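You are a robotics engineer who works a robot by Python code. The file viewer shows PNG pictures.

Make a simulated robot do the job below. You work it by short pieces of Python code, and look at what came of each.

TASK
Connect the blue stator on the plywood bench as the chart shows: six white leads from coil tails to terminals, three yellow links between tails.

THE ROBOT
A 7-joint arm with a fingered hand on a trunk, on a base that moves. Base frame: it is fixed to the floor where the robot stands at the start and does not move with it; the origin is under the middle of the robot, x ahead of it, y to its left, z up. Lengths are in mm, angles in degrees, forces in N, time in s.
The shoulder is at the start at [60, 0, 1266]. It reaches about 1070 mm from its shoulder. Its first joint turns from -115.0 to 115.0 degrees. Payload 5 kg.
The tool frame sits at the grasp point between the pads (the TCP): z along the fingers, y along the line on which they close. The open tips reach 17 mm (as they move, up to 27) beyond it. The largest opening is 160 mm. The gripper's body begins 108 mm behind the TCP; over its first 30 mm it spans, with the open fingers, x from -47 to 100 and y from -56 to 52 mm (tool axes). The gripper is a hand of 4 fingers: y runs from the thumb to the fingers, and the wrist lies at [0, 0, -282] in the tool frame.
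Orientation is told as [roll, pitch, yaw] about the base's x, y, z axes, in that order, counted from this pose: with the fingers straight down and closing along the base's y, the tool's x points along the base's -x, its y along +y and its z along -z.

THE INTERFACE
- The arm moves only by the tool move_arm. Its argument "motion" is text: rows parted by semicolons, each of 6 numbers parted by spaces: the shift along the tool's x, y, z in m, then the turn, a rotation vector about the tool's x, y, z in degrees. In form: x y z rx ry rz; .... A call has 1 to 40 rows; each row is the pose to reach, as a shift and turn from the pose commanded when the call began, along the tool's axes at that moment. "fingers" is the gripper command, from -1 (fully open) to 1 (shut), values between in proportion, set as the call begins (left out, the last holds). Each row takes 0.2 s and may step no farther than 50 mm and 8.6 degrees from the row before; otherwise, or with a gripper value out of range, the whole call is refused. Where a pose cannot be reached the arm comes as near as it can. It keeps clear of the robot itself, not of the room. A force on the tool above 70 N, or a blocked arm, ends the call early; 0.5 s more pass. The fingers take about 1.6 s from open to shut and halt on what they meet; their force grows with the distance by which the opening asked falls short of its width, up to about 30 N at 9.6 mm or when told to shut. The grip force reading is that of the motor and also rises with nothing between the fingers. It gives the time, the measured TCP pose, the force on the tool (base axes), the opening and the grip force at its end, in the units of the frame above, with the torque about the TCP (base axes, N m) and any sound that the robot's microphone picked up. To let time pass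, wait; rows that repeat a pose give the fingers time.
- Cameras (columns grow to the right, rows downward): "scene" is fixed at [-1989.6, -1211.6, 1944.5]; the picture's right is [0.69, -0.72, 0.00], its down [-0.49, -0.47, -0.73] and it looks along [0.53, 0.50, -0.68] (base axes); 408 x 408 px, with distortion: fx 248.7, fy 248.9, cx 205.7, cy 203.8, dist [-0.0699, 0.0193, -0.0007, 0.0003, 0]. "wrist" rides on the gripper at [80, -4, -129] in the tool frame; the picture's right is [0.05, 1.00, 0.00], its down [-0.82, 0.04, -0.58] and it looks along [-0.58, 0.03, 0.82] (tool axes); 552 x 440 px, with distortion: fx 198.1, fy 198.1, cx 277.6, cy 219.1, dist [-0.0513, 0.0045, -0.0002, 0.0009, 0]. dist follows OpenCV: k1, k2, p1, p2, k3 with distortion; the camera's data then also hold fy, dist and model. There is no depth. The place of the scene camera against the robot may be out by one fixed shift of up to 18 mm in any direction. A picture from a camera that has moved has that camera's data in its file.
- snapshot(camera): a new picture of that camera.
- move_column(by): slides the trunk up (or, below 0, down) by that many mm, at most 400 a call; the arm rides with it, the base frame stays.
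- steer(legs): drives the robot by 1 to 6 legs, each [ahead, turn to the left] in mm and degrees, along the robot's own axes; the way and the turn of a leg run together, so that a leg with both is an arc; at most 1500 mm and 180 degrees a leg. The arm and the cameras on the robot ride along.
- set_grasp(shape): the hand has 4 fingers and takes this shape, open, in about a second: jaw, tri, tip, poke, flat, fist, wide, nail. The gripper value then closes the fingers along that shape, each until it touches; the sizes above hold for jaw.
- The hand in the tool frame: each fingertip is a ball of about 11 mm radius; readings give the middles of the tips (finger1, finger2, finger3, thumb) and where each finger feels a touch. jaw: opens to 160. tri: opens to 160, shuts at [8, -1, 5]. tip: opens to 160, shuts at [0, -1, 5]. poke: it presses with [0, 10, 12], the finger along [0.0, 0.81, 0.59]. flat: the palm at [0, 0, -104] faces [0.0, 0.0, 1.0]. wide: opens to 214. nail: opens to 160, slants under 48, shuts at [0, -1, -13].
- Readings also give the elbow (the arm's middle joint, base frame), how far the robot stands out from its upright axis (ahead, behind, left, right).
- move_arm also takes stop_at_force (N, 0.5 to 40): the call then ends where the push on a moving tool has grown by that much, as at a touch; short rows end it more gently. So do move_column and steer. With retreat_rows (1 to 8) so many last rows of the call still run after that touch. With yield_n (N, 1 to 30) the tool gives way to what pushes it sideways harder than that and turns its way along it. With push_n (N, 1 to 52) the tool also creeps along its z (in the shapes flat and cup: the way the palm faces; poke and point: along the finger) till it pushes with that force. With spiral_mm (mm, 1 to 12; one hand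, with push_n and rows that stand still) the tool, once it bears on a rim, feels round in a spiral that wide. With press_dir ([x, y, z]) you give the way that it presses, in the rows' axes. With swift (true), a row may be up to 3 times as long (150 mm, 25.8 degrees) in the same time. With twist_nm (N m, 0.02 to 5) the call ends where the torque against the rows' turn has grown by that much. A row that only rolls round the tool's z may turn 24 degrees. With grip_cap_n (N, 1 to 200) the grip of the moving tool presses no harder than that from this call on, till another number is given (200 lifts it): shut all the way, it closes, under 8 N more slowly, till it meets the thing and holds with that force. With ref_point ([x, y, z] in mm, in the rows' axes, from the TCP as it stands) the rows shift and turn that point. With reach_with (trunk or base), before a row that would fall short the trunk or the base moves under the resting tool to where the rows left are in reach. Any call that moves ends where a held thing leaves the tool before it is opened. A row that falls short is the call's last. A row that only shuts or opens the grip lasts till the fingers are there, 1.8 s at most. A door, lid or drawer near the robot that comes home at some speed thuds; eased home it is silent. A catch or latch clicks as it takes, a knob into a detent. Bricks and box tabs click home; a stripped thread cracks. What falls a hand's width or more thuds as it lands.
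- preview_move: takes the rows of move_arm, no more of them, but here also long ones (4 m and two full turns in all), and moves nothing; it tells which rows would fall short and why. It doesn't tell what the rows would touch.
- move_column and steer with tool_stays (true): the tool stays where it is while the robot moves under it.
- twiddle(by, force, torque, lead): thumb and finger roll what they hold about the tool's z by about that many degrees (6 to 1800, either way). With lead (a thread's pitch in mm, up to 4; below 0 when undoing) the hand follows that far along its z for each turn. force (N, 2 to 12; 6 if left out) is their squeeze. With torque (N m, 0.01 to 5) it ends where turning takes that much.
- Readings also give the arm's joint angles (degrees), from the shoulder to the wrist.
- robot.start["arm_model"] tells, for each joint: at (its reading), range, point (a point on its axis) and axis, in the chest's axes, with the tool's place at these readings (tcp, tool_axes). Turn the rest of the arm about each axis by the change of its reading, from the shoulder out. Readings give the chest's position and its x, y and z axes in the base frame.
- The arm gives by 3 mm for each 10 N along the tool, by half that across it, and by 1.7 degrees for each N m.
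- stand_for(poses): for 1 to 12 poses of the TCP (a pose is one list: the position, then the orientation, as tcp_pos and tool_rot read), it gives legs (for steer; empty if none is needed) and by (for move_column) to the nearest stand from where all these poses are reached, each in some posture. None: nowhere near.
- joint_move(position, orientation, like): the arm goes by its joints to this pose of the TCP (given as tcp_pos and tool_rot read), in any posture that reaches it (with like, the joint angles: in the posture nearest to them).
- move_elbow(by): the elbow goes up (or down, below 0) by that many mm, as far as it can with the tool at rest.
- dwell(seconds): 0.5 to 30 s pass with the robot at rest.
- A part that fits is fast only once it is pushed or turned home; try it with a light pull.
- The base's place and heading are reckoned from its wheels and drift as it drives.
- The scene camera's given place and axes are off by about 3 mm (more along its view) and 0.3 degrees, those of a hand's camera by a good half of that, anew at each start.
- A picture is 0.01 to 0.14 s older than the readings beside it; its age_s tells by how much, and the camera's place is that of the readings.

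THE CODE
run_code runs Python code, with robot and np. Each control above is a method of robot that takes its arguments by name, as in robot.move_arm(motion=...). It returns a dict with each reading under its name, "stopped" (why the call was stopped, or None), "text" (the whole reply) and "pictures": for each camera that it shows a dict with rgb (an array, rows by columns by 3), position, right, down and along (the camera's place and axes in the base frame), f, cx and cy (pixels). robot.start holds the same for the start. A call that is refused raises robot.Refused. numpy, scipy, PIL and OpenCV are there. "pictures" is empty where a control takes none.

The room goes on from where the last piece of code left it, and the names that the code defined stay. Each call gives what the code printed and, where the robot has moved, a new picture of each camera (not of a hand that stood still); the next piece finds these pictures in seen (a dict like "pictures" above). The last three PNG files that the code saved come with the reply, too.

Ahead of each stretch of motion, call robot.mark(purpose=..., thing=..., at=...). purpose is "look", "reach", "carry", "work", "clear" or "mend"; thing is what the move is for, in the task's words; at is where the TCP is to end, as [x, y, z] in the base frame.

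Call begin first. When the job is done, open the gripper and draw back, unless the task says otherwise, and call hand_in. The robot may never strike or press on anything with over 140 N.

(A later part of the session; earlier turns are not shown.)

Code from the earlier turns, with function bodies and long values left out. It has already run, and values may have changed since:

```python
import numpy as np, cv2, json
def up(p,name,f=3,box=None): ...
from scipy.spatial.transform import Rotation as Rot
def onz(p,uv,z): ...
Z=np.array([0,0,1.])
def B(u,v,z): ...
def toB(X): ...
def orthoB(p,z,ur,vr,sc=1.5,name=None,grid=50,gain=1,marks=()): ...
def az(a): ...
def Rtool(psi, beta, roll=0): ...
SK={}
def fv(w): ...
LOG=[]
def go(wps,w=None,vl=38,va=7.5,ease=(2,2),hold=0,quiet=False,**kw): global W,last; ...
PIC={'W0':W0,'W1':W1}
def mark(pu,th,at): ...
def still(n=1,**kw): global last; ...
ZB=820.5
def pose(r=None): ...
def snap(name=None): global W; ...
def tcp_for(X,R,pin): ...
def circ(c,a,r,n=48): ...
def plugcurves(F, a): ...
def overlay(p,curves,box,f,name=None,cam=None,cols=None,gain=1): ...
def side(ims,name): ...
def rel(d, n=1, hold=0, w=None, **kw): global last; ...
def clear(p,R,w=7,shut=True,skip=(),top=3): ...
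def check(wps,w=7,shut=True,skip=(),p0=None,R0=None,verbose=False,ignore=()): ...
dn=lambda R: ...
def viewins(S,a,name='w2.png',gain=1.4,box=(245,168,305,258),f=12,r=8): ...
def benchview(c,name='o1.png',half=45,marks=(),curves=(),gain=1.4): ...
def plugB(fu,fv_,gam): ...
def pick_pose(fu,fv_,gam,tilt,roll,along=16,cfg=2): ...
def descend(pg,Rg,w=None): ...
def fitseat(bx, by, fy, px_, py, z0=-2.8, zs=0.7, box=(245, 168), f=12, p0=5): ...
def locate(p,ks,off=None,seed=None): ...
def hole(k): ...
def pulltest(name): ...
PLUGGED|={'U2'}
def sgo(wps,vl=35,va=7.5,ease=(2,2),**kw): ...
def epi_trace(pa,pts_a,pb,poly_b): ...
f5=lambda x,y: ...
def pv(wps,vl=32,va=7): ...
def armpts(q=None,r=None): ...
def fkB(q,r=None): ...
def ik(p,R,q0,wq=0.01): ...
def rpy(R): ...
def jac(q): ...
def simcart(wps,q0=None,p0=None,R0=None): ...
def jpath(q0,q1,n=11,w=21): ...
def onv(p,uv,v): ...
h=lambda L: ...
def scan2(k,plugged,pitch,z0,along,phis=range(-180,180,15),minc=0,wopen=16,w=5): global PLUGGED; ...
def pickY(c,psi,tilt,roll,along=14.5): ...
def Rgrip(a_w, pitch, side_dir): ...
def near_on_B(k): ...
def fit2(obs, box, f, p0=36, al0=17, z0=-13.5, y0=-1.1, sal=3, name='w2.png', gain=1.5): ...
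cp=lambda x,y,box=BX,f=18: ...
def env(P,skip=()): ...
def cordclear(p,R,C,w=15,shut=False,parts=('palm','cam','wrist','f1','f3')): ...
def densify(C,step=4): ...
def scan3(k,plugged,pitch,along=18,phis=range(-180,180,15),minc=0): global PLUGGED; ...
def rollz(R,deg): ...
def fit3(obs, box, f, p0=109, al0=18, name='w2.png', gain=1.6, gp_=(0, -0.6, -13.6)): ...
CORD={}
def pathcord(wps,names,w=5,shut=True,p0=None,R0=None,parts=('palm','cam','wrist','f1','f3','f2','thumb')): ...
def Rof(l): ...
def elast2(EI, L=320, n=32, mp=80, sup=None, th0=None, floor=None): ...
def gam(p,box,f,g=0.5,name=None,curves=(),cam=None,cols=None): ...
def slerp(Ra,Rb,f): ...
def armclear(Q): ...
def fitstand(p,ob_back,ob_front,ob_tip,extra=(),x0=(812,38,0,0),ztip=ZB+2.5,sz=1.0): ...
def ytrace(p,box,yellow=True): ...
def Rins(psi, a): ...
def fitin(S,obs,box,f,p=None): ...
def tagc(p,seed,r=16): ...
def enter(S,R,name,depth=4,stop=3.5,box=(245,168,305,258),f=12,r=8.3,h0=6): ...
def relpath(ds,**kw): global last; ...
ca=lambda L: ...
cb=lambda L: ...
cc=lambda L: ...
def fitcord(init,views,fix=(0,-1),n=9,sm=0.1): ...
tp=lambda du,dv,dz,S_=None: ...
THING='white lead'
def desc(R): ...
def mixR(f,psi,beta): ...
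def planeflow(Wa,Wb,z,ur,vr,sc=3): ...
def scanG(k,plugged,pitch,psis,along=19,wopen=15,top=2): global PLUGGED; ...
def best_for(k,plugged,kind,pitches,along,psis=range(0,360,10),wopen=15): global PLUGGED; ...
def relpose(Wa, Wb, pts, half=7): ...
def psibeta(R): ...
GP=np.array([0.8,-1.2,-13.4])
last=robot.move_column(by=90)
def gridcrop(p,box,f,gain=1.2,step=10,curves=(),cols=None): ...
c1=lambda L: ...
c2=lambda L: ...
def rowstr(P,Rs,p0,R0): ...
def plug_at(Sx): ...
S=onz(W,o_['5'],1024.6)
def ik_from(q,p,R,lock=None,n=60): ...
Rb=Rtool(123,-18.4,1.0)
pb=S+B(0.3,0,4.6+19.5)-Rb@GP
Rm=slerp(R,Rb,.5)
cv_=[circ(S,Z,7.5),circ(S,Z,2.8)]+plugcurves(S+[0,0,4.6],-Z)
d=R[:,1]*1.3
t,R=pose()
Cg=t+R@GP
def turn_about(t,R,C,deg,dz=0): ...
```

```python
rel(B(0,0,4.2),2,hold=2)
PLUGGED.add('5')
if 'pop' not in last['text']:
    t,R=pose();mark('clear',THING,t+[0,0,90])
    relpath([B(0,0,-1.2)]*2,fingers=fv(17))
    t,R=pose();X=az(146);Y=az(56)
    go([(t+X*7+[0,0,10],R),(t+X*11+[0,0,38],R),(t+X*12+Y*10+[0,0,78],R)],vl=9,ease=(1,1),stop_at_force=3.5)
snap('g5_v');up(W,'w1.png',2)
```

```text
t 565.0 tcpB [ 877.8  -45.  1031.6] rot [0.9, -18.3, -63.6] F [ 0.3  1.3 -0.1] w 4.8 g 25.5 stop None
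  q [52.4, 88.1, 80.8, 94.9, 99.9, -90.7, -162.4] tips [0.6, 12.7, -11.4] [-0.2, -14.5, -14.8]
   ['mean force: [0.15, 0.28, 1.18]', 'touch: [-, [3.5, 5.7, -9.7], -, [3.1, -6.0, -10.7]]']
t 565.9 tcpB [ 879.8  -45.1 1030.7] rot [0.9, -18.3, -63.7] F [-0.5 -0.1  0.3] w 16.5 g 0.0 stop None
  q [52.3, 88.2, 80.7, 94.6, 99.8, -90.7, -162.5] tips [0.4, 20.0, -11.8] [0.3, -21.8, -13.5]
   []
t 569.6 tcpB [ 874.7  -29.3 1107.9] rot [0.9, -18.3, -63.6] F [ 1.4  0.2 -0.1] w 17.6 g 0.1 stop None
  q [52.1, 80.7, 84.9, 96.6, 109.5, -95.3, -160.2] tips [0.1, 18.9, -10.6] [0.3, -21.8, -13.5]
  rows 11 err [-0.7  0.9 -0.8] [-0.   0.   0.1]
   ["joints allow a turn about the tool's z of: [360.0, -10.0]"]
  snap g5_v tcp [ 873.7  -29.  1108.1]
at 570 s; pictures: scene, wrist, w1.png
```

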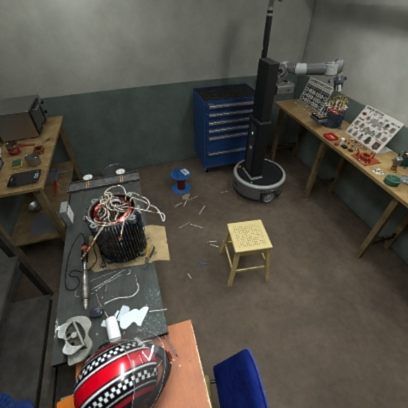

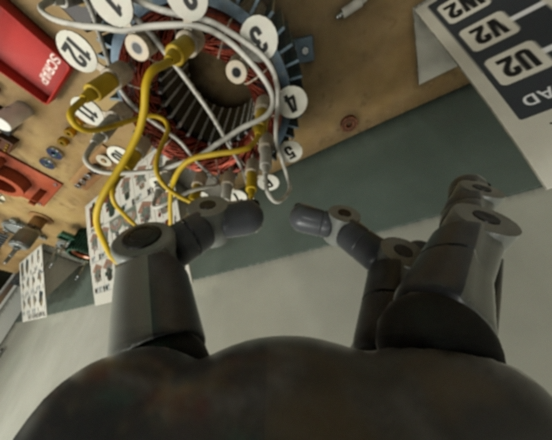

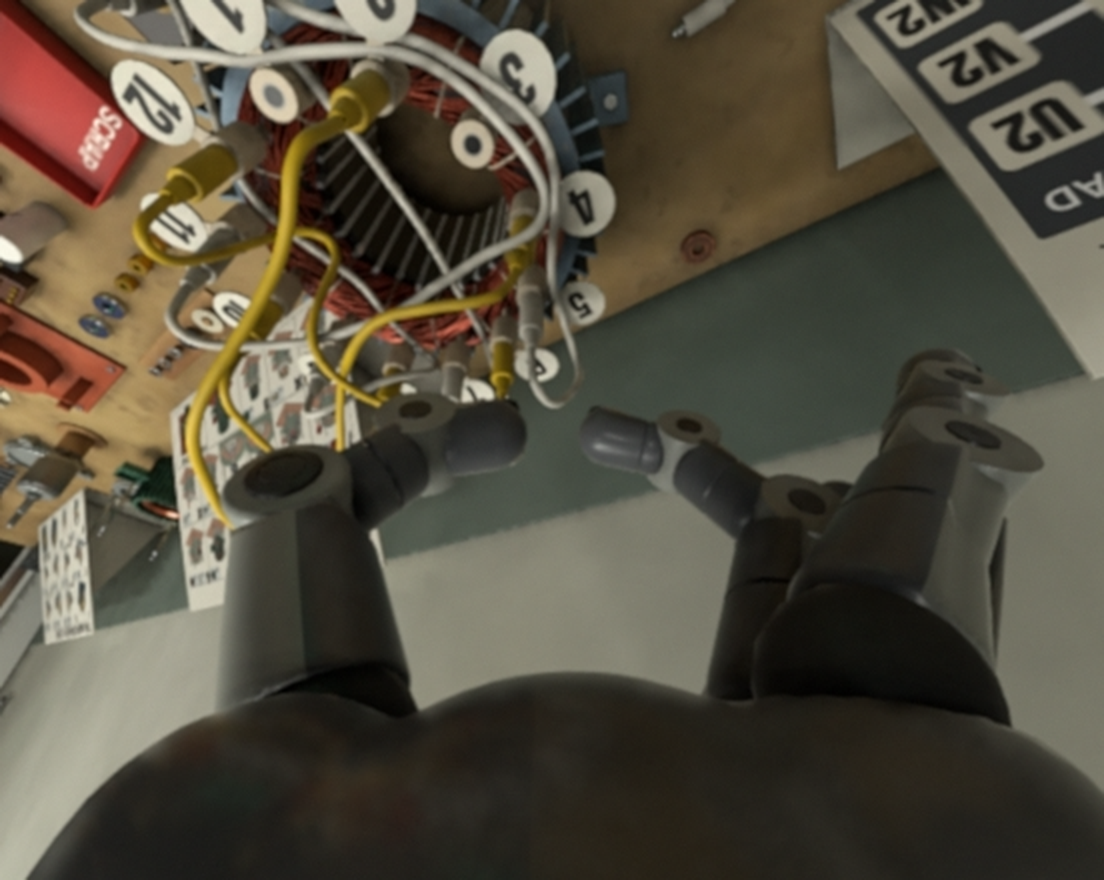

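```python
for k in ('v1_a','v1_c','u1_a','u1_e'):
    r=PIC[k]['rd'];print(k,r['grip_force'],r['fingertips'])
G_=PIC['g5_d']
for nm,uv in (('L5 pin',(357.5,36)),('L6 pin',(405.5,58.5))): print(nm,toB(onz(G_,uv,ZB+5.7)).round(1))
side([orthoB(G_,941,(590,770),(-170,40),4,None,grid=20,gain=1.4),orthoB(G_,965,(650,830),(-130,60),4,None,grid=20,gain=1.8)],'o1.png')
orthoB(G_,ZB+5.7,(720,900),(10,160),5,'w1.png',grid=20,gain=1.4)
```

```text
v1_a 6.5 [[29.6, 93.9, 4.3], [-0.5, 10.7, -11.6], [-30.1, 93.9, 4.9], [0.0, -16.0, -13.9]]
v1_c 23.8 [[30.4, 95.4, 4.2], [0.0, 12.5, -10.9], [-29.9, 95.2, 4.8], [0.2, -14.8, -13.3]]
u1_a 13.7 [[30.1, 95.2, 4.1], [0.0, 10.6, -11.5], [-29.6, 94.8, 5.5], [-0.7, -15.8, -12.8]]
u1_e 24.2 [[30.1, 95.2, 4.1], [0.0, 10.6, -11.5], [-29.6, 93.7, 4.7], [-0.7, -15.8, -12.8]]
L5 pin [767.1  34.3 826.2]
L6 pin [851.3  80.3 826.2]
at 570 s; pictures: o1.png, w1.png
```

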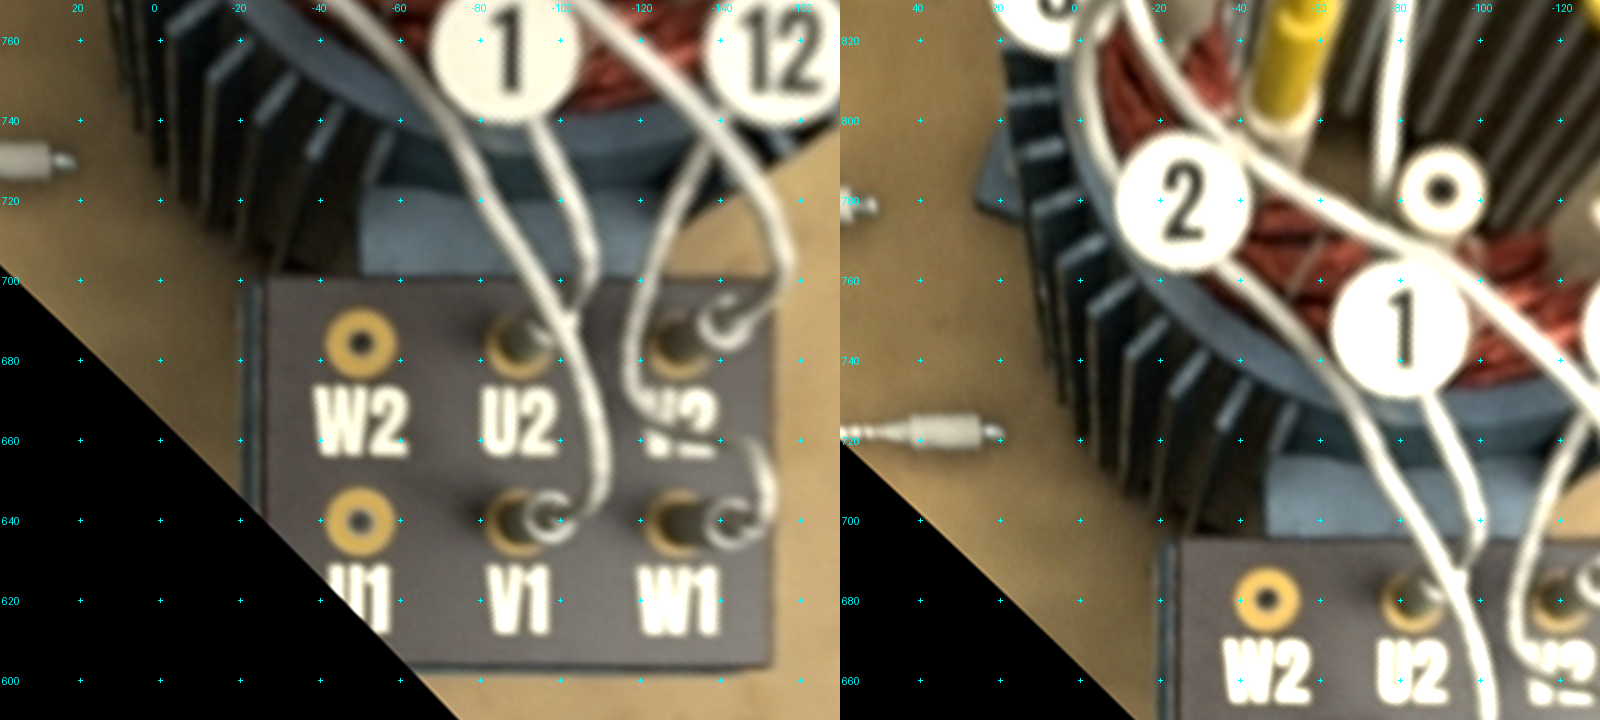

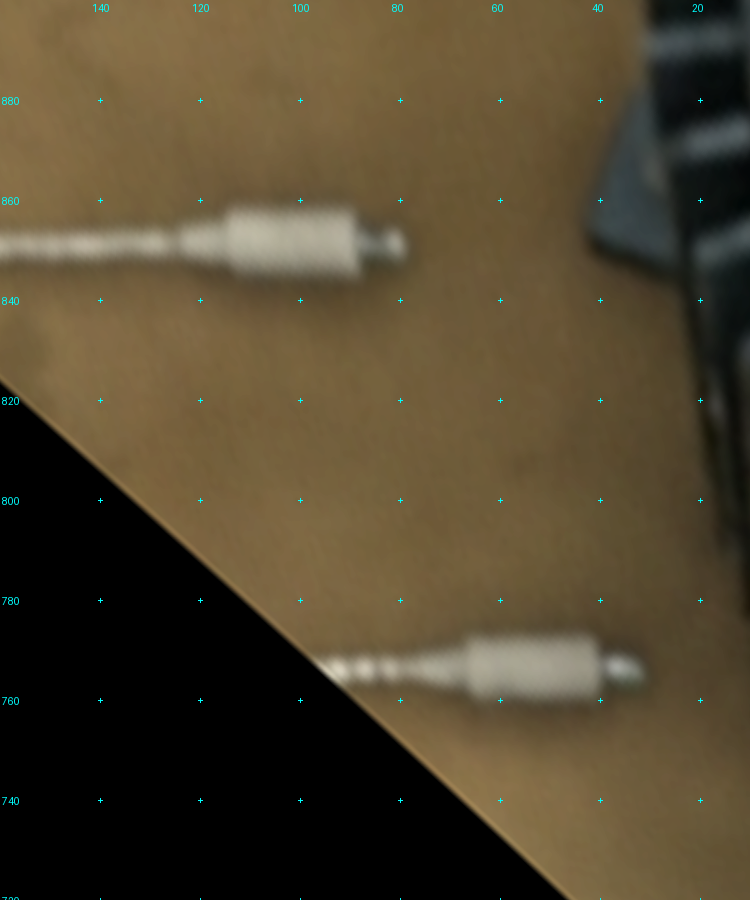

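```python
for i,r in enumerate(LOG):
    if 'fingertips' in r and r['width']<13 and r['time']<330 and (r['fingertips'][2][1]>106): 
        n=LOG[i+1];print(r['time'],r.get('shape'),r['width'],r['grip_force'],r['fingertips'][2],'| next',n['time'],n['width'],n['grip_force'],n['fingertips'][2])
print([ (r['width'],r['fingertips'][2]) for r in LOG if r['time']>480 and r['width']>8][:14])
```

```text
22.9 nail 5.2 4.7 [-29.6, 110.0, -3.1] | next 24.4 5.2 4.7 [-29.6, 101.2, 0.8]
39.6 nail 7.3 25.1 [-29.6, 119.3, -10.3] | next 41.8 5.1 25.4 [-29.7, 94.6, 3.4]
57.8 nail 5.6 4.5 [-29.3, 120.2, -10.8] | next 58.7 3.0 19.5 [-30.0, 99.6, 1.9]
103.2 nail 5.8 24.9 [-30.1, 109.7, -2.6] | next 105.0 5.8 24.9 [-29.6, 96.2, 3.5]
128.3 nail 2.7 3.3 [-29.8, 107.3, -0.7] | next 134.8 1.6 3.6 [-29.9, 102.0, 1.1]
138.8 nail 1.6 3.6 [-29.3, 109.4, -2.9] | next 140.7 1.6 3.4 [-30.0, 106.9, -1.1]
140.7 nail 1.6 3.4 [-30.0, 106.9, -1.1] | next 141.4 0.7 13.5 [-29.7, 101.4, 2.2]
172.5 nail 2.9 2.8 [-30.6, 110.0, -2.8] | next 174.2 2.8 3.3 [-30.6, 110.0, -2.8]
174.2 nail 2.8 3.3 [-30.6, 110.0, -2.8] | next 176.0 2.4 2.8 [-29.4, 109.0, -2.9]
176.0 nail 2.4 2.8 [-29.4, 109.0, -2.9] | next 176.8 2.1 13.7 [-30.5, 102.4, 0.4]
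179.1 nail 0.0 5.3 [-29.6, 113.8, -6.0] | next 180.4 17.8 0.1 [-30.0, 125.3, -15.9]
183.0 nail 4.5 25.1 [-30.6, 107.9, -1.3] | next 184.8 4.5 25.4 [-30.2, 96.1, 4.8]
207.9 nail 4.8 3.3 [-29.3, 108.8, -2.9] | next 215.0 2.6 3.0 [-29.8, 100.9, 1.9]
217.6 nail 3.2 2.7 [-30.5, 109.2, -2.8] | next 219.3 3.2 2.9 [-30.5, 109.2, -2.8]
219.3 nail 3.2 2.9 [-30.5, 109.2, -2.8] | next 220.0 2.6 13.4 [-29.4, 103.0, 1.5]
247.8 nail 8.4 20.1 [-29.9, 124.2, -14.1] | next 253.6 7.5 20.4 [-29.5, 95.8, 3.9]
279.1 nail 6.8 19.8 [-30.4, 108.6, -2.0] | next 286.4 6.5 19.9 [-30.7, 93.9, 4.5]
306.4 nail 3.9 2.5 [-29.9, 108.5, -2.0] | next 308.5 0.1 4.7 [-29.7, 124.2, -14.6]
308.5 nail 0.1 4.7 [-29.7, 124.2, -14.6] | next 313.4 20.3 0.0 [-29.9, 124.0, -15.0]
[(9.0, [-29.8, 96.5, 4.5]), (19.8, [-29.6, 122.6, -12.8]), (19.7, [-29.6, 122.6, -12.8]), (19.7, [-29.6, 122.6, -12.8]), (19.8, [-29.6, 122.6, -12.8]), (16.3, [-29.2, 123.0, -14.1]), (16.4, [-30.4, 121.8, -12.7]), (16.4, [-29.7, 121.8, -11.7]), (16.4, [-29.7, 121.8, -11.7]), (13.7, [-29.7, 123.2, -13.5]), (14.1, [-29.7, 123.2, -13.5]), (16.5, [-30.4, 120.6, -12.1]), (17.6, [-29.4, 120.8, -11.1])]
at 570 s; pictures: none, as the robot has not moved
```

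```python
t,R=pose()
pg,Rg=pick_pose(766.8,41,-88,15,9.5,16)
wps=[(B(858,15,1118),slerp(R,Rg,.25)),(B(812,72,1065),slerp(R,Rg,.7)),(B(778,78,950),slerp(R,Rg,.95)),(pg+[0,0,40],Rg)]
check(wps,19,False);print(pathcord(wps,list(CORD.keys()),19,False));print(pv(wps));print(clear(pg,Rg,19,False,top=4),clear(pg,Rg,5,True,top=4))
```

```text
n 27 wrist dist 531 576 min at 17 [(12.1, 'f3', 'stator', 26), (34.4, 'palm', 'tags', 25), (35.1, 'f3', 'coil', 26), (41.0, 'thumb', 'bench', 26), (50.1, 'thumb', 'plug5', 0)]
{'Y104': (32.9, 'thumb', 0), 'U2': (76.6, 'thumb', 0), 'Y612': (48.7, 'thumb', 0), 'W1': (84.2, 'thumb', 0), 'Y28': (44.3, 'thumb', 0), 'V2c': (55.9, 'thumb', 0)}
(15, 'every row is in reach')
[(1.0, 'thumb', 'bench'), (12.1, 'f3', 'stator'), (38.1, 'f3', 'coil'), (48.3, 'palm', 'tags')] [(-2.6, 'f1', 'bench'), (8.6, 'f3', 'stator'), (38.1, 'f3', 'coil'), (48.3, 'palm', 'tags')]
at 570 s; pictures: scene, wrist
```

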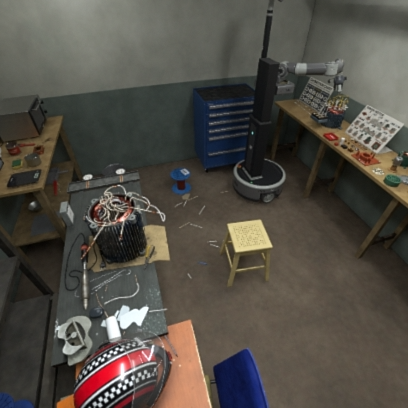

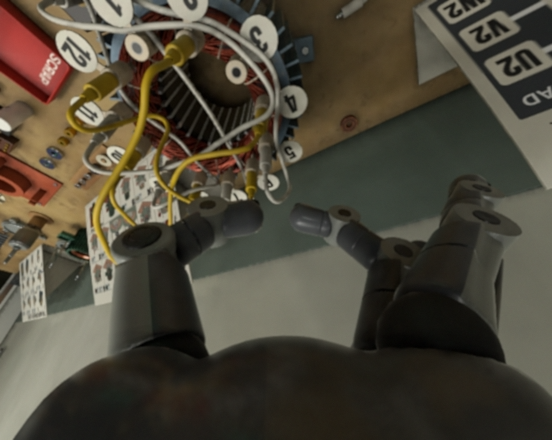

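```python
mark('reach',THING,pg)
sgo(wps,w=20,vl=32,va=7)
snap('w2_h');benchview((767,55),curves=plugB(766.8,41,-90),half=35)
```

```text
t 573.1 tcpB [768.1  55.  864.3] rot [9.9, -14.9, -120.2] F [-0.4 -0.1  0.6] w 18.8 g 0.1 stop None
  q [38.0, 89.1, 58.5, 101.9, 91.5, -82.5, -83.8] tips [-0.5, 20.3, -11.2] [-0.2, -22.8, -14.5]
  rows 15 err [-0.1 -1.3  0.9] [-0.13 -0.   -0.15]
   ["joints allow a turn about the tool's z of: [250.0, -80.0]"]
  snap w2_h tcp [768.7  56.3 864. ]
at 573 s; pictures: scene, wrist, o1.png
```

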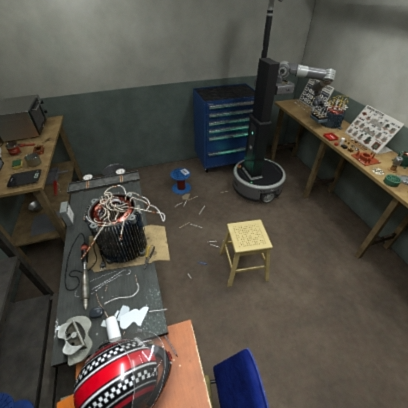

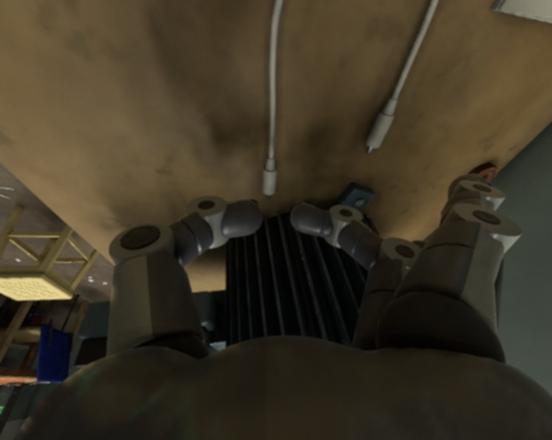

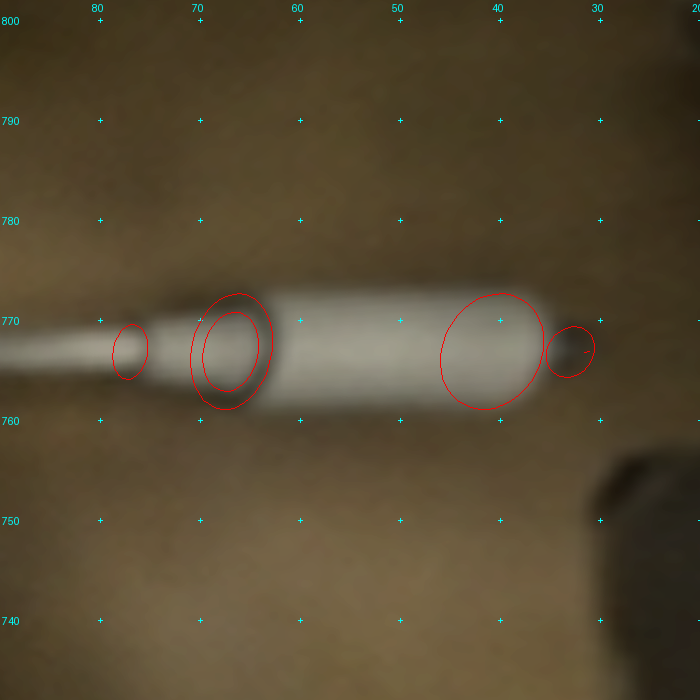

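```python
pg,Rg=pick_pose(767.0,40.8,-88.5,15,9.5,16)
descend(pg,Rg,w=20)
snap('w2_d')
if abs(pose()[0][2]-pg[2])<3:
    still(4,fingers=0.995,push_n=4,press_dir=dn(Rg),grip_cap_n=10)
print(last['fingertips'])
snap('w2_g');side([overlay(PIC['w2_d'],[],(245,168,305,258),10,gain=1.8),overlay(W,[],(245,168,305,258),10,gain=1.8)],'w2.png')
```

```text
["joints allow a turn about the tool's z of: [250.0, -80.0]"]
t 575.3 tcpB [769.8  55.3 823.6] rot [9.8, -14.9, -120.7] F [-0.8  0.5  0.5] w 18.8 g 0.1 stop stopped in row 4: the force on the tool changed by as much as was asked; the commanded pose now lies on the row's line, as far along as the tool got
  q [36.6, 93.0, 56.2, 98.0, 87.9, -80.3, -84.1] tips [-0.5, 20.3, -11.2] [0.3, -21.9, -14.6]
  rows 4 err [ 1.2 -0.8  6.2] [-0.08  0.08 -0.18]
   ['touch: [-, -, -, [7.8, -24.6, -2.1]]', "joints allow a turn about the tool's z of: [250.0, -80.0]", "stopped in row 4: the force on the tool changed by as much as was asked; the commanded pose now lies on the row's line, as far along as the tool got"]
  expected z 823.4 torque [0.0, -0.01, 0.0] [[30.0, 124.9, -15.6], [-0.5, 20.3, -11.2], [-29.4, 120.8, -11.1], [0.3, -21.9, -14.6]]
  snap w2_d tcp [768.6  55.5 824.3]
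t 577.8 tcpB [770.   55.  823.5] rot [10.1, -14.9, -120.8] F [-0.2  0.2  2.7] w 3.1 g 10.2 stop None
  q [36.6, 93.0, 56.0, 98.2, 87.5, -80.0, -83.9] tips [-0.2, 11.0, -12.1] [0.6, -17.2, -13.3]
   ['touch: [[33.7, 94.9, 11.6], [-3.3, 3.6, -3.4], -, [-3.0, -8.3, -1.8]]']
[[29.3, 96.8, 3.2], [-0.2, 11.0, -12.1], [-30.3, 106.5, -0.8], [0.6, -17.2, -13.3]]
  snap w2_g tcp [769.3  56.4 824.3]
at 578 s; pictures: scene, wrist, w2.png
```

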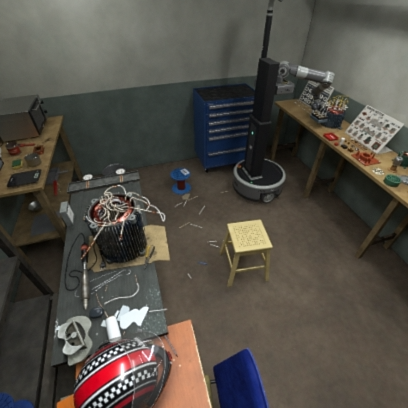

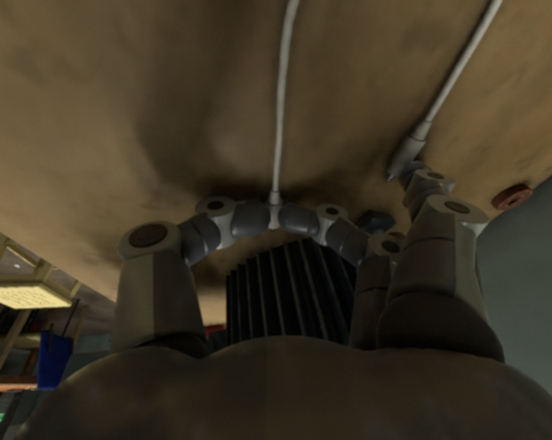

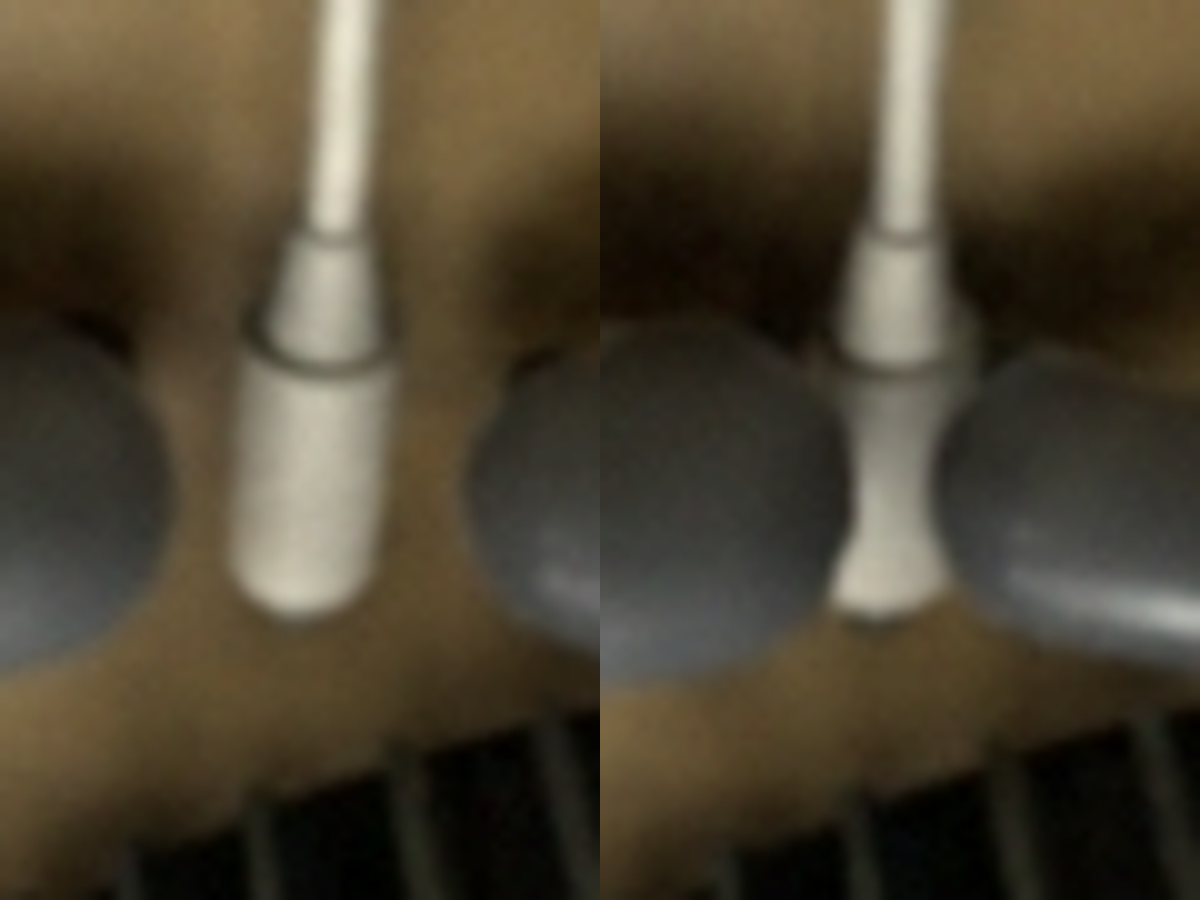

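```python
mark('carry',THING,SK['W2']+[0,0,18])
rel(B(-2,4,40),5,fingers=0.995,grip_cap_n=14)
print(last['fingertips'])
snap('w2_l');overlay(W,[],(245,168,305,258),12,'w2.png',gain=1.8)
```

```text
t 579.3 tcpB [767.1  61.5 863.3] rot [10.0, -14.9, -120.6] F [-0.1 -0.2  0.5] w 2.2 g 14.0 stop None
  q [37.0, 89.7, 58.0, 101.3, 91.2, -82.3, -82.8] tips [0.7, 10.8, -10.9] [0.6, -17.2, -13.3]
   ['touch: [-, [-3.0, 3.6, -2.9], -, [-3.1, -7.2, -1.5]]']
[[29.8, 94.5, 3.3], [0.7, 10.8, -10.9], [-30.0, 96.4, 3.9], [0.6, -17.2, -13.3]]
  snap w2_l tcp [766.   61.7 862.8]
at 579 s; pictures: scene, wrist, w2.png
```

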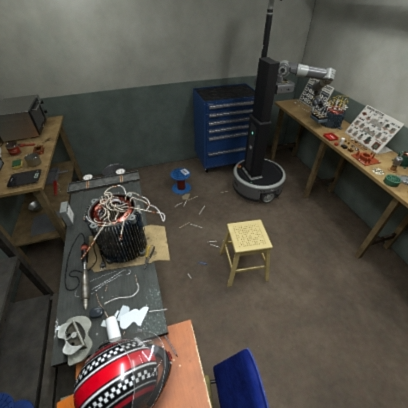

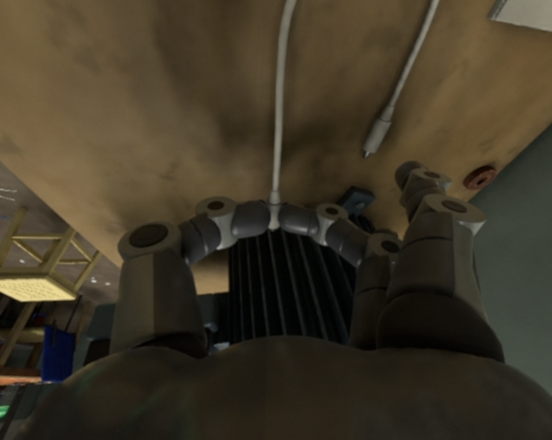

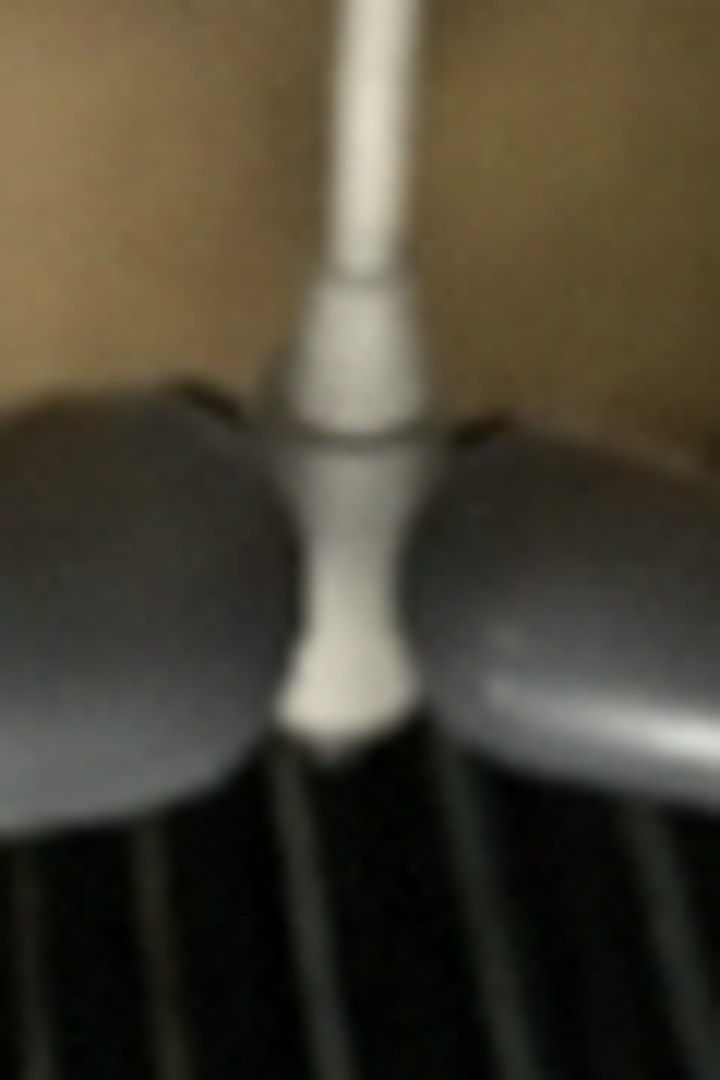

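```python
F_,a_,PIN=fitseat(357,447,744,333,770,z0=-1.0)
S=SK['W2']
for hd in (-68,-71,-74,-77):
  for rl in (0,3):
    Rv=Rot.from_rotvec(az(hd)*np.radians(-rl)).as_matrix()@Rins(hd,a_)
    o=[]
    for dz in (0,-5,-10):
        p=tcp_for(S+[0,0,dz],Rv,PIN);o.append(clear(p,Rv,3,True,top=3))
    print(hd,rl,toB(p+Rv@[-30,95,4.5]).round(1),o[0][:2],o[2],clear(p,Rv,10,True,top=4)[1:3])
t,R=pose();Rv=Rins(-74,a_)
def mixR(f,psi,beta): return slerp(slerp(R,Rv,f),Rtool(psi,beta),.35)
wps=[(B(750,105,908),mixR(.13,70,-10)),(B(725,135,960),mixR(.4,10,3)),(B(700,95,998),mixR(.65,-48,25)),(B(686,15,1003),mixR(.88,-75,58))]+[(tcp_for(S+B(-3,12,34),Rv,PIN),Rv),(tcp_for(S+B(-2,0,16),Rv,PIN),Rv)]
check(wps,4,True);print(pv(wps));print(pathcord(wps,list(CORD.keys()),4,True))
Q,em=simcart(wps);print(Q[::10].round(),Q[-1].round(),em)
```

```text
seat pitch,along,z0,y,yaw [12.  16.3 -1.1 -3.1 -0.7] res [ 0.   0.5 -1.8  0.   1.3]
-68 0 [594.2 -86.5 928.2] [(-0.8, 'f3', 'board'), (6.7, 'f3', 'box')] [(-2.0, 'f3', 'box'), (-0.8, 'f3', 'board'), (7.9, 'thumb', 'stator')] [(-0.8, 'f3', 'board'), (5.9, 'thumb', 'stator')]
-68 3 [594.2 -86.5 933.4] [(-0.3, 'f3', 'board'), (7.5, 'thumb', 'stator')] [(-0.8, 'f3', 'board'), (2.3, 'f3', 'box'), (7.0, 'thumb', 'stator')] [(2.3, 'f3', 'box'), (5.1, 'thumb', 'stator')]
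-71 0 [592.5 -81.6 928.2] [(0.9, 'f3', 'board'), (6.8, 'thumb', 'stator')] [(-0.7, 'f3', 'box'), (0.9, 'f3', 'board'), (5.8, 'thumb', 'stator')] [(0.9, 'f3', 'board'), (3.7, 'thumb', 'stator')]
-71 3 [592.5 -81.7 933.4] [(1.3, 'f3', 'board'), (5.4, 'thumb', 'stator')] [(0.9, 'f3', 'board'), (3.2, 'f3', 'box'), (4.9, 'thumb', 'stator')] [(2.8, 'thumb', 'stator'), (3.2, 'f3', 'box')]
-74 0 [591.  -76.7 928.2] [(2.4, 'f3', 'board'), (4.9, 'thumb', 'stator')] [(0.4, 'f3', 'box'), (1.2, 'f3', 'board'), (3.8, 'thumb', 'stator')] [(1.2, 'f3', 'board'), (1.5, 'thumb', 'stator')]
-74 3 [590.9 -76.7 933.4] [(2.8, 'f3', 'board'), (3.4, 'thumb', 'stator')] [(1.0, 'f3', 'board'), (2.8, 'thumb', 'stator'), (4.1, 'f3', 'box')] [(1.0, 'f3', 'board'), (4.1, 'f3', 'box')]
-77 0 [589.7 -71.7 928.2] [(3.0, 'thumb', 'stator'), (3.6, 'f3', 'board')] [(1.4, 'f3', 'box'), (1.8, 'f3', 'board'), (1.8, 'thumb', 'stator')] [(1.4, 'f3', 'box'), (1.8, 'f3', 'board')]
-77 3 [589.7 -71.7 933.4] [(1.4, 'thumb', 'stator'), (3.9, 'f3', 'board')] [(0.8, 'thumb', 'stator'), (1.7, 'f3', 'board'), (4.9, 'f3', 'box')] [(1.7, 'f3', 'board'), (4.9, 'f3', 'box')]
n 58 wrist dist 441 548 min at 32 [(9.8, 'f3', 'board', 57), (14.1, 'f3', 'stator', 0), (17.7, 'thumb', 'tags', 56), (23.5, 'f3', 'box', 57), (28.2, 'thumb', 'coil', 57)]
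(27, 'every row is in reach')
{'Y104': (103.4, 'f3', 12), 'U2': (125.5, 'f3', 11), 'Y612': (103.6, 'thumb', 57), 'W1': (108.8, 'thumb', 57), 'Y28': (72.8, 'thumb', 56), 'V2c': (39.7, 'thumb', 56)}
[[  37.   89.   58.  102.   92.  -83.  -79.]
 [  35.   84.   60.  111.   91.  -85.  -45.]
 [  31.   80.   59.  118.   88.  -90.   -9.]
 [  25.   76.   56.  122.   89.  -98.   27.]
 [  17.   72.   50.  123.   97. -108.   62.]
 [   6.   70.   41.  120.  108. -114.   91.]
 [  -2.   70.   29.  114.  120. -117.  115.]] [  -4.   76.   18.  107.  124. -118.  129.] 0.0009838001632402817
at 579 s; pictures: scene, wrist
```

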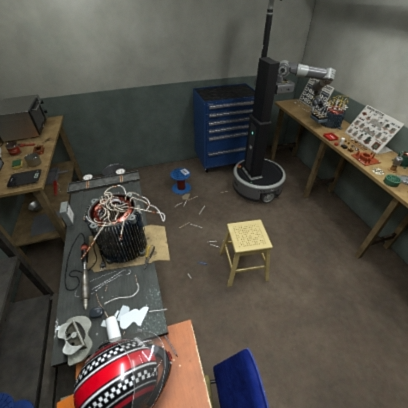

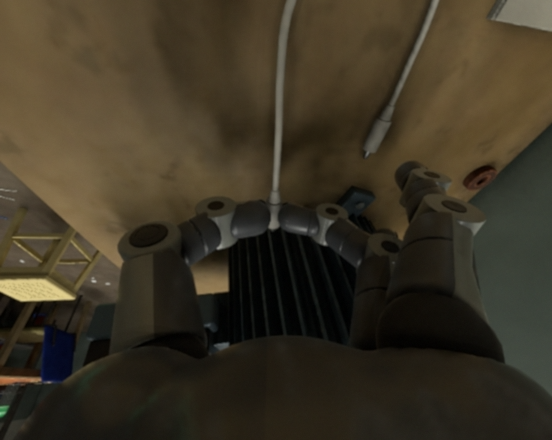

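```python
def Rw2(a,hd=-73,rl=1.5): return Rot.from_rotvec(az(hd)*np.radians(-rl)).as_matrix()@Rins(hd,a)
Rv=Rw2(a_)
wps=[(B(750,105,908),mixR(.13,70,-10)),(B(725,135,960),mixR(.4,10,3)),(B(698,95,998),mixR(.65,-48,25)),(B(680,15,1003),mixR(.88,-75,58))]+[(tcp_for(S+B(-6,12,34),Rv,PIN),Rv),(tcp_for(S+B(-2.5,0,14),Rv,PIN),Rv)]
sgo(wps,vl=24,va=5.3,fingers=0.995,grip_cap_n=14)
print(last['fingertips'])
snap('w2_a');side([overlay(W,[],(245,168,305,258),12,gain=1.6),gam(W,(245,168,305,258),12,.45)],'w2.png');up(W,'w1.png',2)
```

```text
t 586.8 tcpB [684.8 -56.3 981.2] rot [10.7, 78.0, 88.5] F [ 0.1  0.2 -0.6] w 1.4 g 13.9 stop None
  q [-3.9, 75.9, 17.9, 107.7, 122.1, -117.9, 128.1] tips [0.7, 10.8, -10.9] [-0.1, -15.7, -14.1]
  rows 35 err [ 3.5 -4.2 -0.3] [-0.22  0.1   0.54]
   ['touch: [-, [-1.2, 4.0, -1.7], -, [-1.4, -7.8, -2.1]]', "joints allow a turn about the tool's z of: [100.0, -320.0]"]
[[29.8, 94.5, 3.3], [0.7, 10.8, -10.9], [-29.1, 95.1, 3.5], [-0.1, -15.7, -14.1]]
  snap w2_a tcp [683.7 -55.1 981.2]
at 587 s; pictures: scene, wrist, w2.png, w1.png
```

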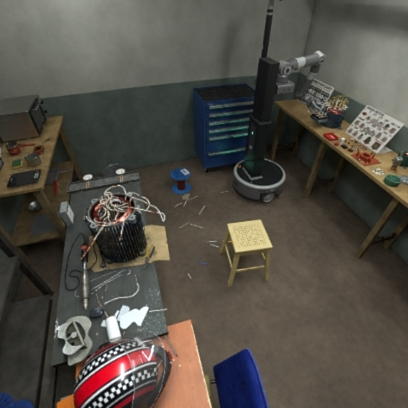

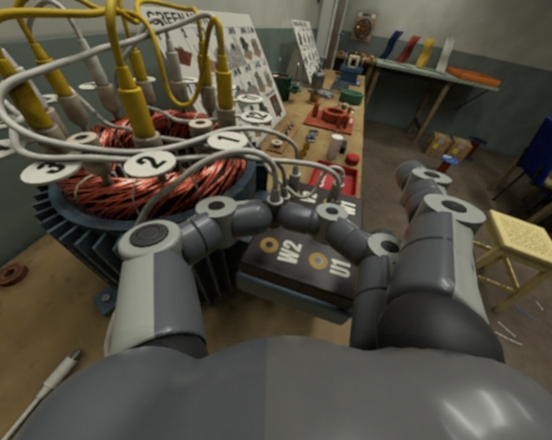

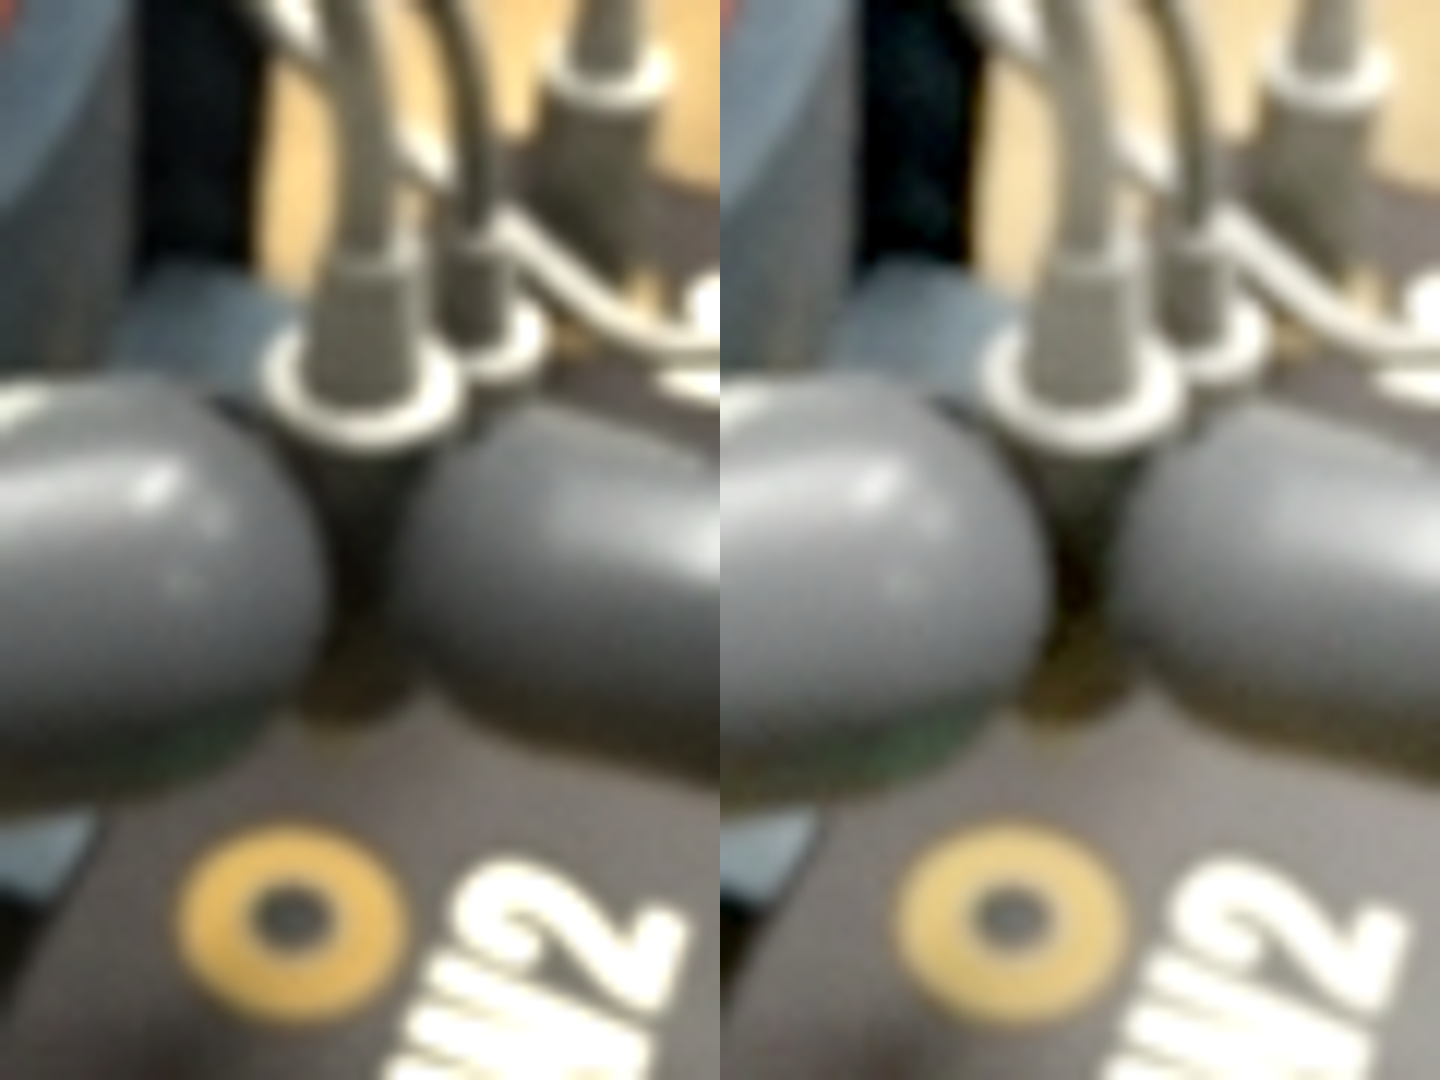

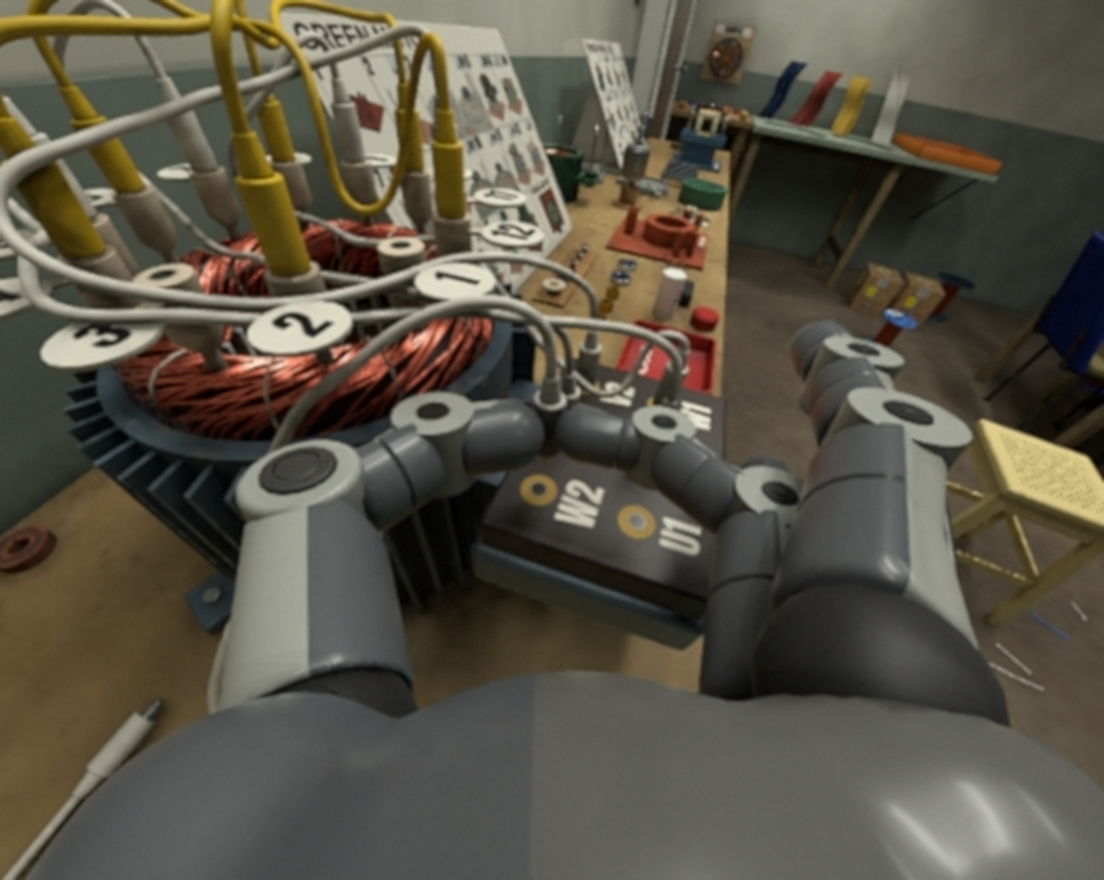

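```python
LOC,ob=locate(W,['W2','U1']);S=hole('W2');print(toB(S))
F_,a_,PIN=fitseat(362,450,731,330,766,z0=-1.0)
viewins(S,a_,None)
Rv=Rw2(a_);print(psibeta(Rv),clear(tcp_for(S+[0,0,-10],Rv,PIN),Rv,3,True,top=3))
go([(tcp_for(S+[0,0,9],Rv,PIN),Rv),(tcp_for(S+[0,0,3],Rv,PIN),Rv)],vl=3,va=1.5,ease=(0,1),stop_at_force=3)
snap('w2_b');LOC,ob=locate(W,['U1']);
side([viewins(LOC['W2'],a_,None,r=8.3,gain=1.8),gam(W,(260,215,290,245),30,.6)],'w2.png')
```

```text
shift [ 1.7 -2.2 -4.5] [0.   0.   0.04] res {'W2': [-0.1, -0.3], 'U1': [0.2, 0.2]}
[687.35326516 -52.3375726  936.64335996]
seat pitch,along,z0,y,yaw [13.3 16.1 -1.  -2.9 -1.5] res [-0.   0.1 -0.4  0.   0.3]
hole-pin (bench) [  1.2   1.7 -18.6] tool [-18.4  -2.4   2.5] axis tilt [-0.002 -0.03  -1.   ]
(np.float64(-73.0), np.float64(76.7), np.float64(3.0)) [(-1.2, 'f3', 'box'), (-0.2, 'f3', 'board'), (1.5, 'thumb', 'stator')]
t 588.2 tcpB [685.8 -53.8 965. ] rot [12.2, 76.0, 89.3] F [-0.2 -0.5 -0.5] w 1.5 g 14.0 stop None
  q [-2.4, 78.0, 19.4, 105.4, 121.2, -117.5, 126.3] tips [0.7, 10.8, -10.9] [-0.1, -15.7, -14.1]
  rows 6 err [ 0.3  0.2 -0.7] [ 0.33 -0.2  -0.07]
   ['touch: [-, [4.7, 4.4, -2.4], -, [2.2, -8.1, -2.0]]', "joints allow a turn about the tool's z of: [100.0, -320.0]"]
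  snap w2_b tcp [685.5 -52.9 965.8]
shift [-1.3 -3.4  5. ] [-0.03  0.03 -0.  ] res {'U1': [-0.0, 0.0]}
hole-pin (bench) [-3.  -2.6  6.6] tool [6.6 3.9 0.1] axis tilt [-0.026 -0.003 -1.   ]
at 588 s; pictures: scene, wrist, w2.png
```

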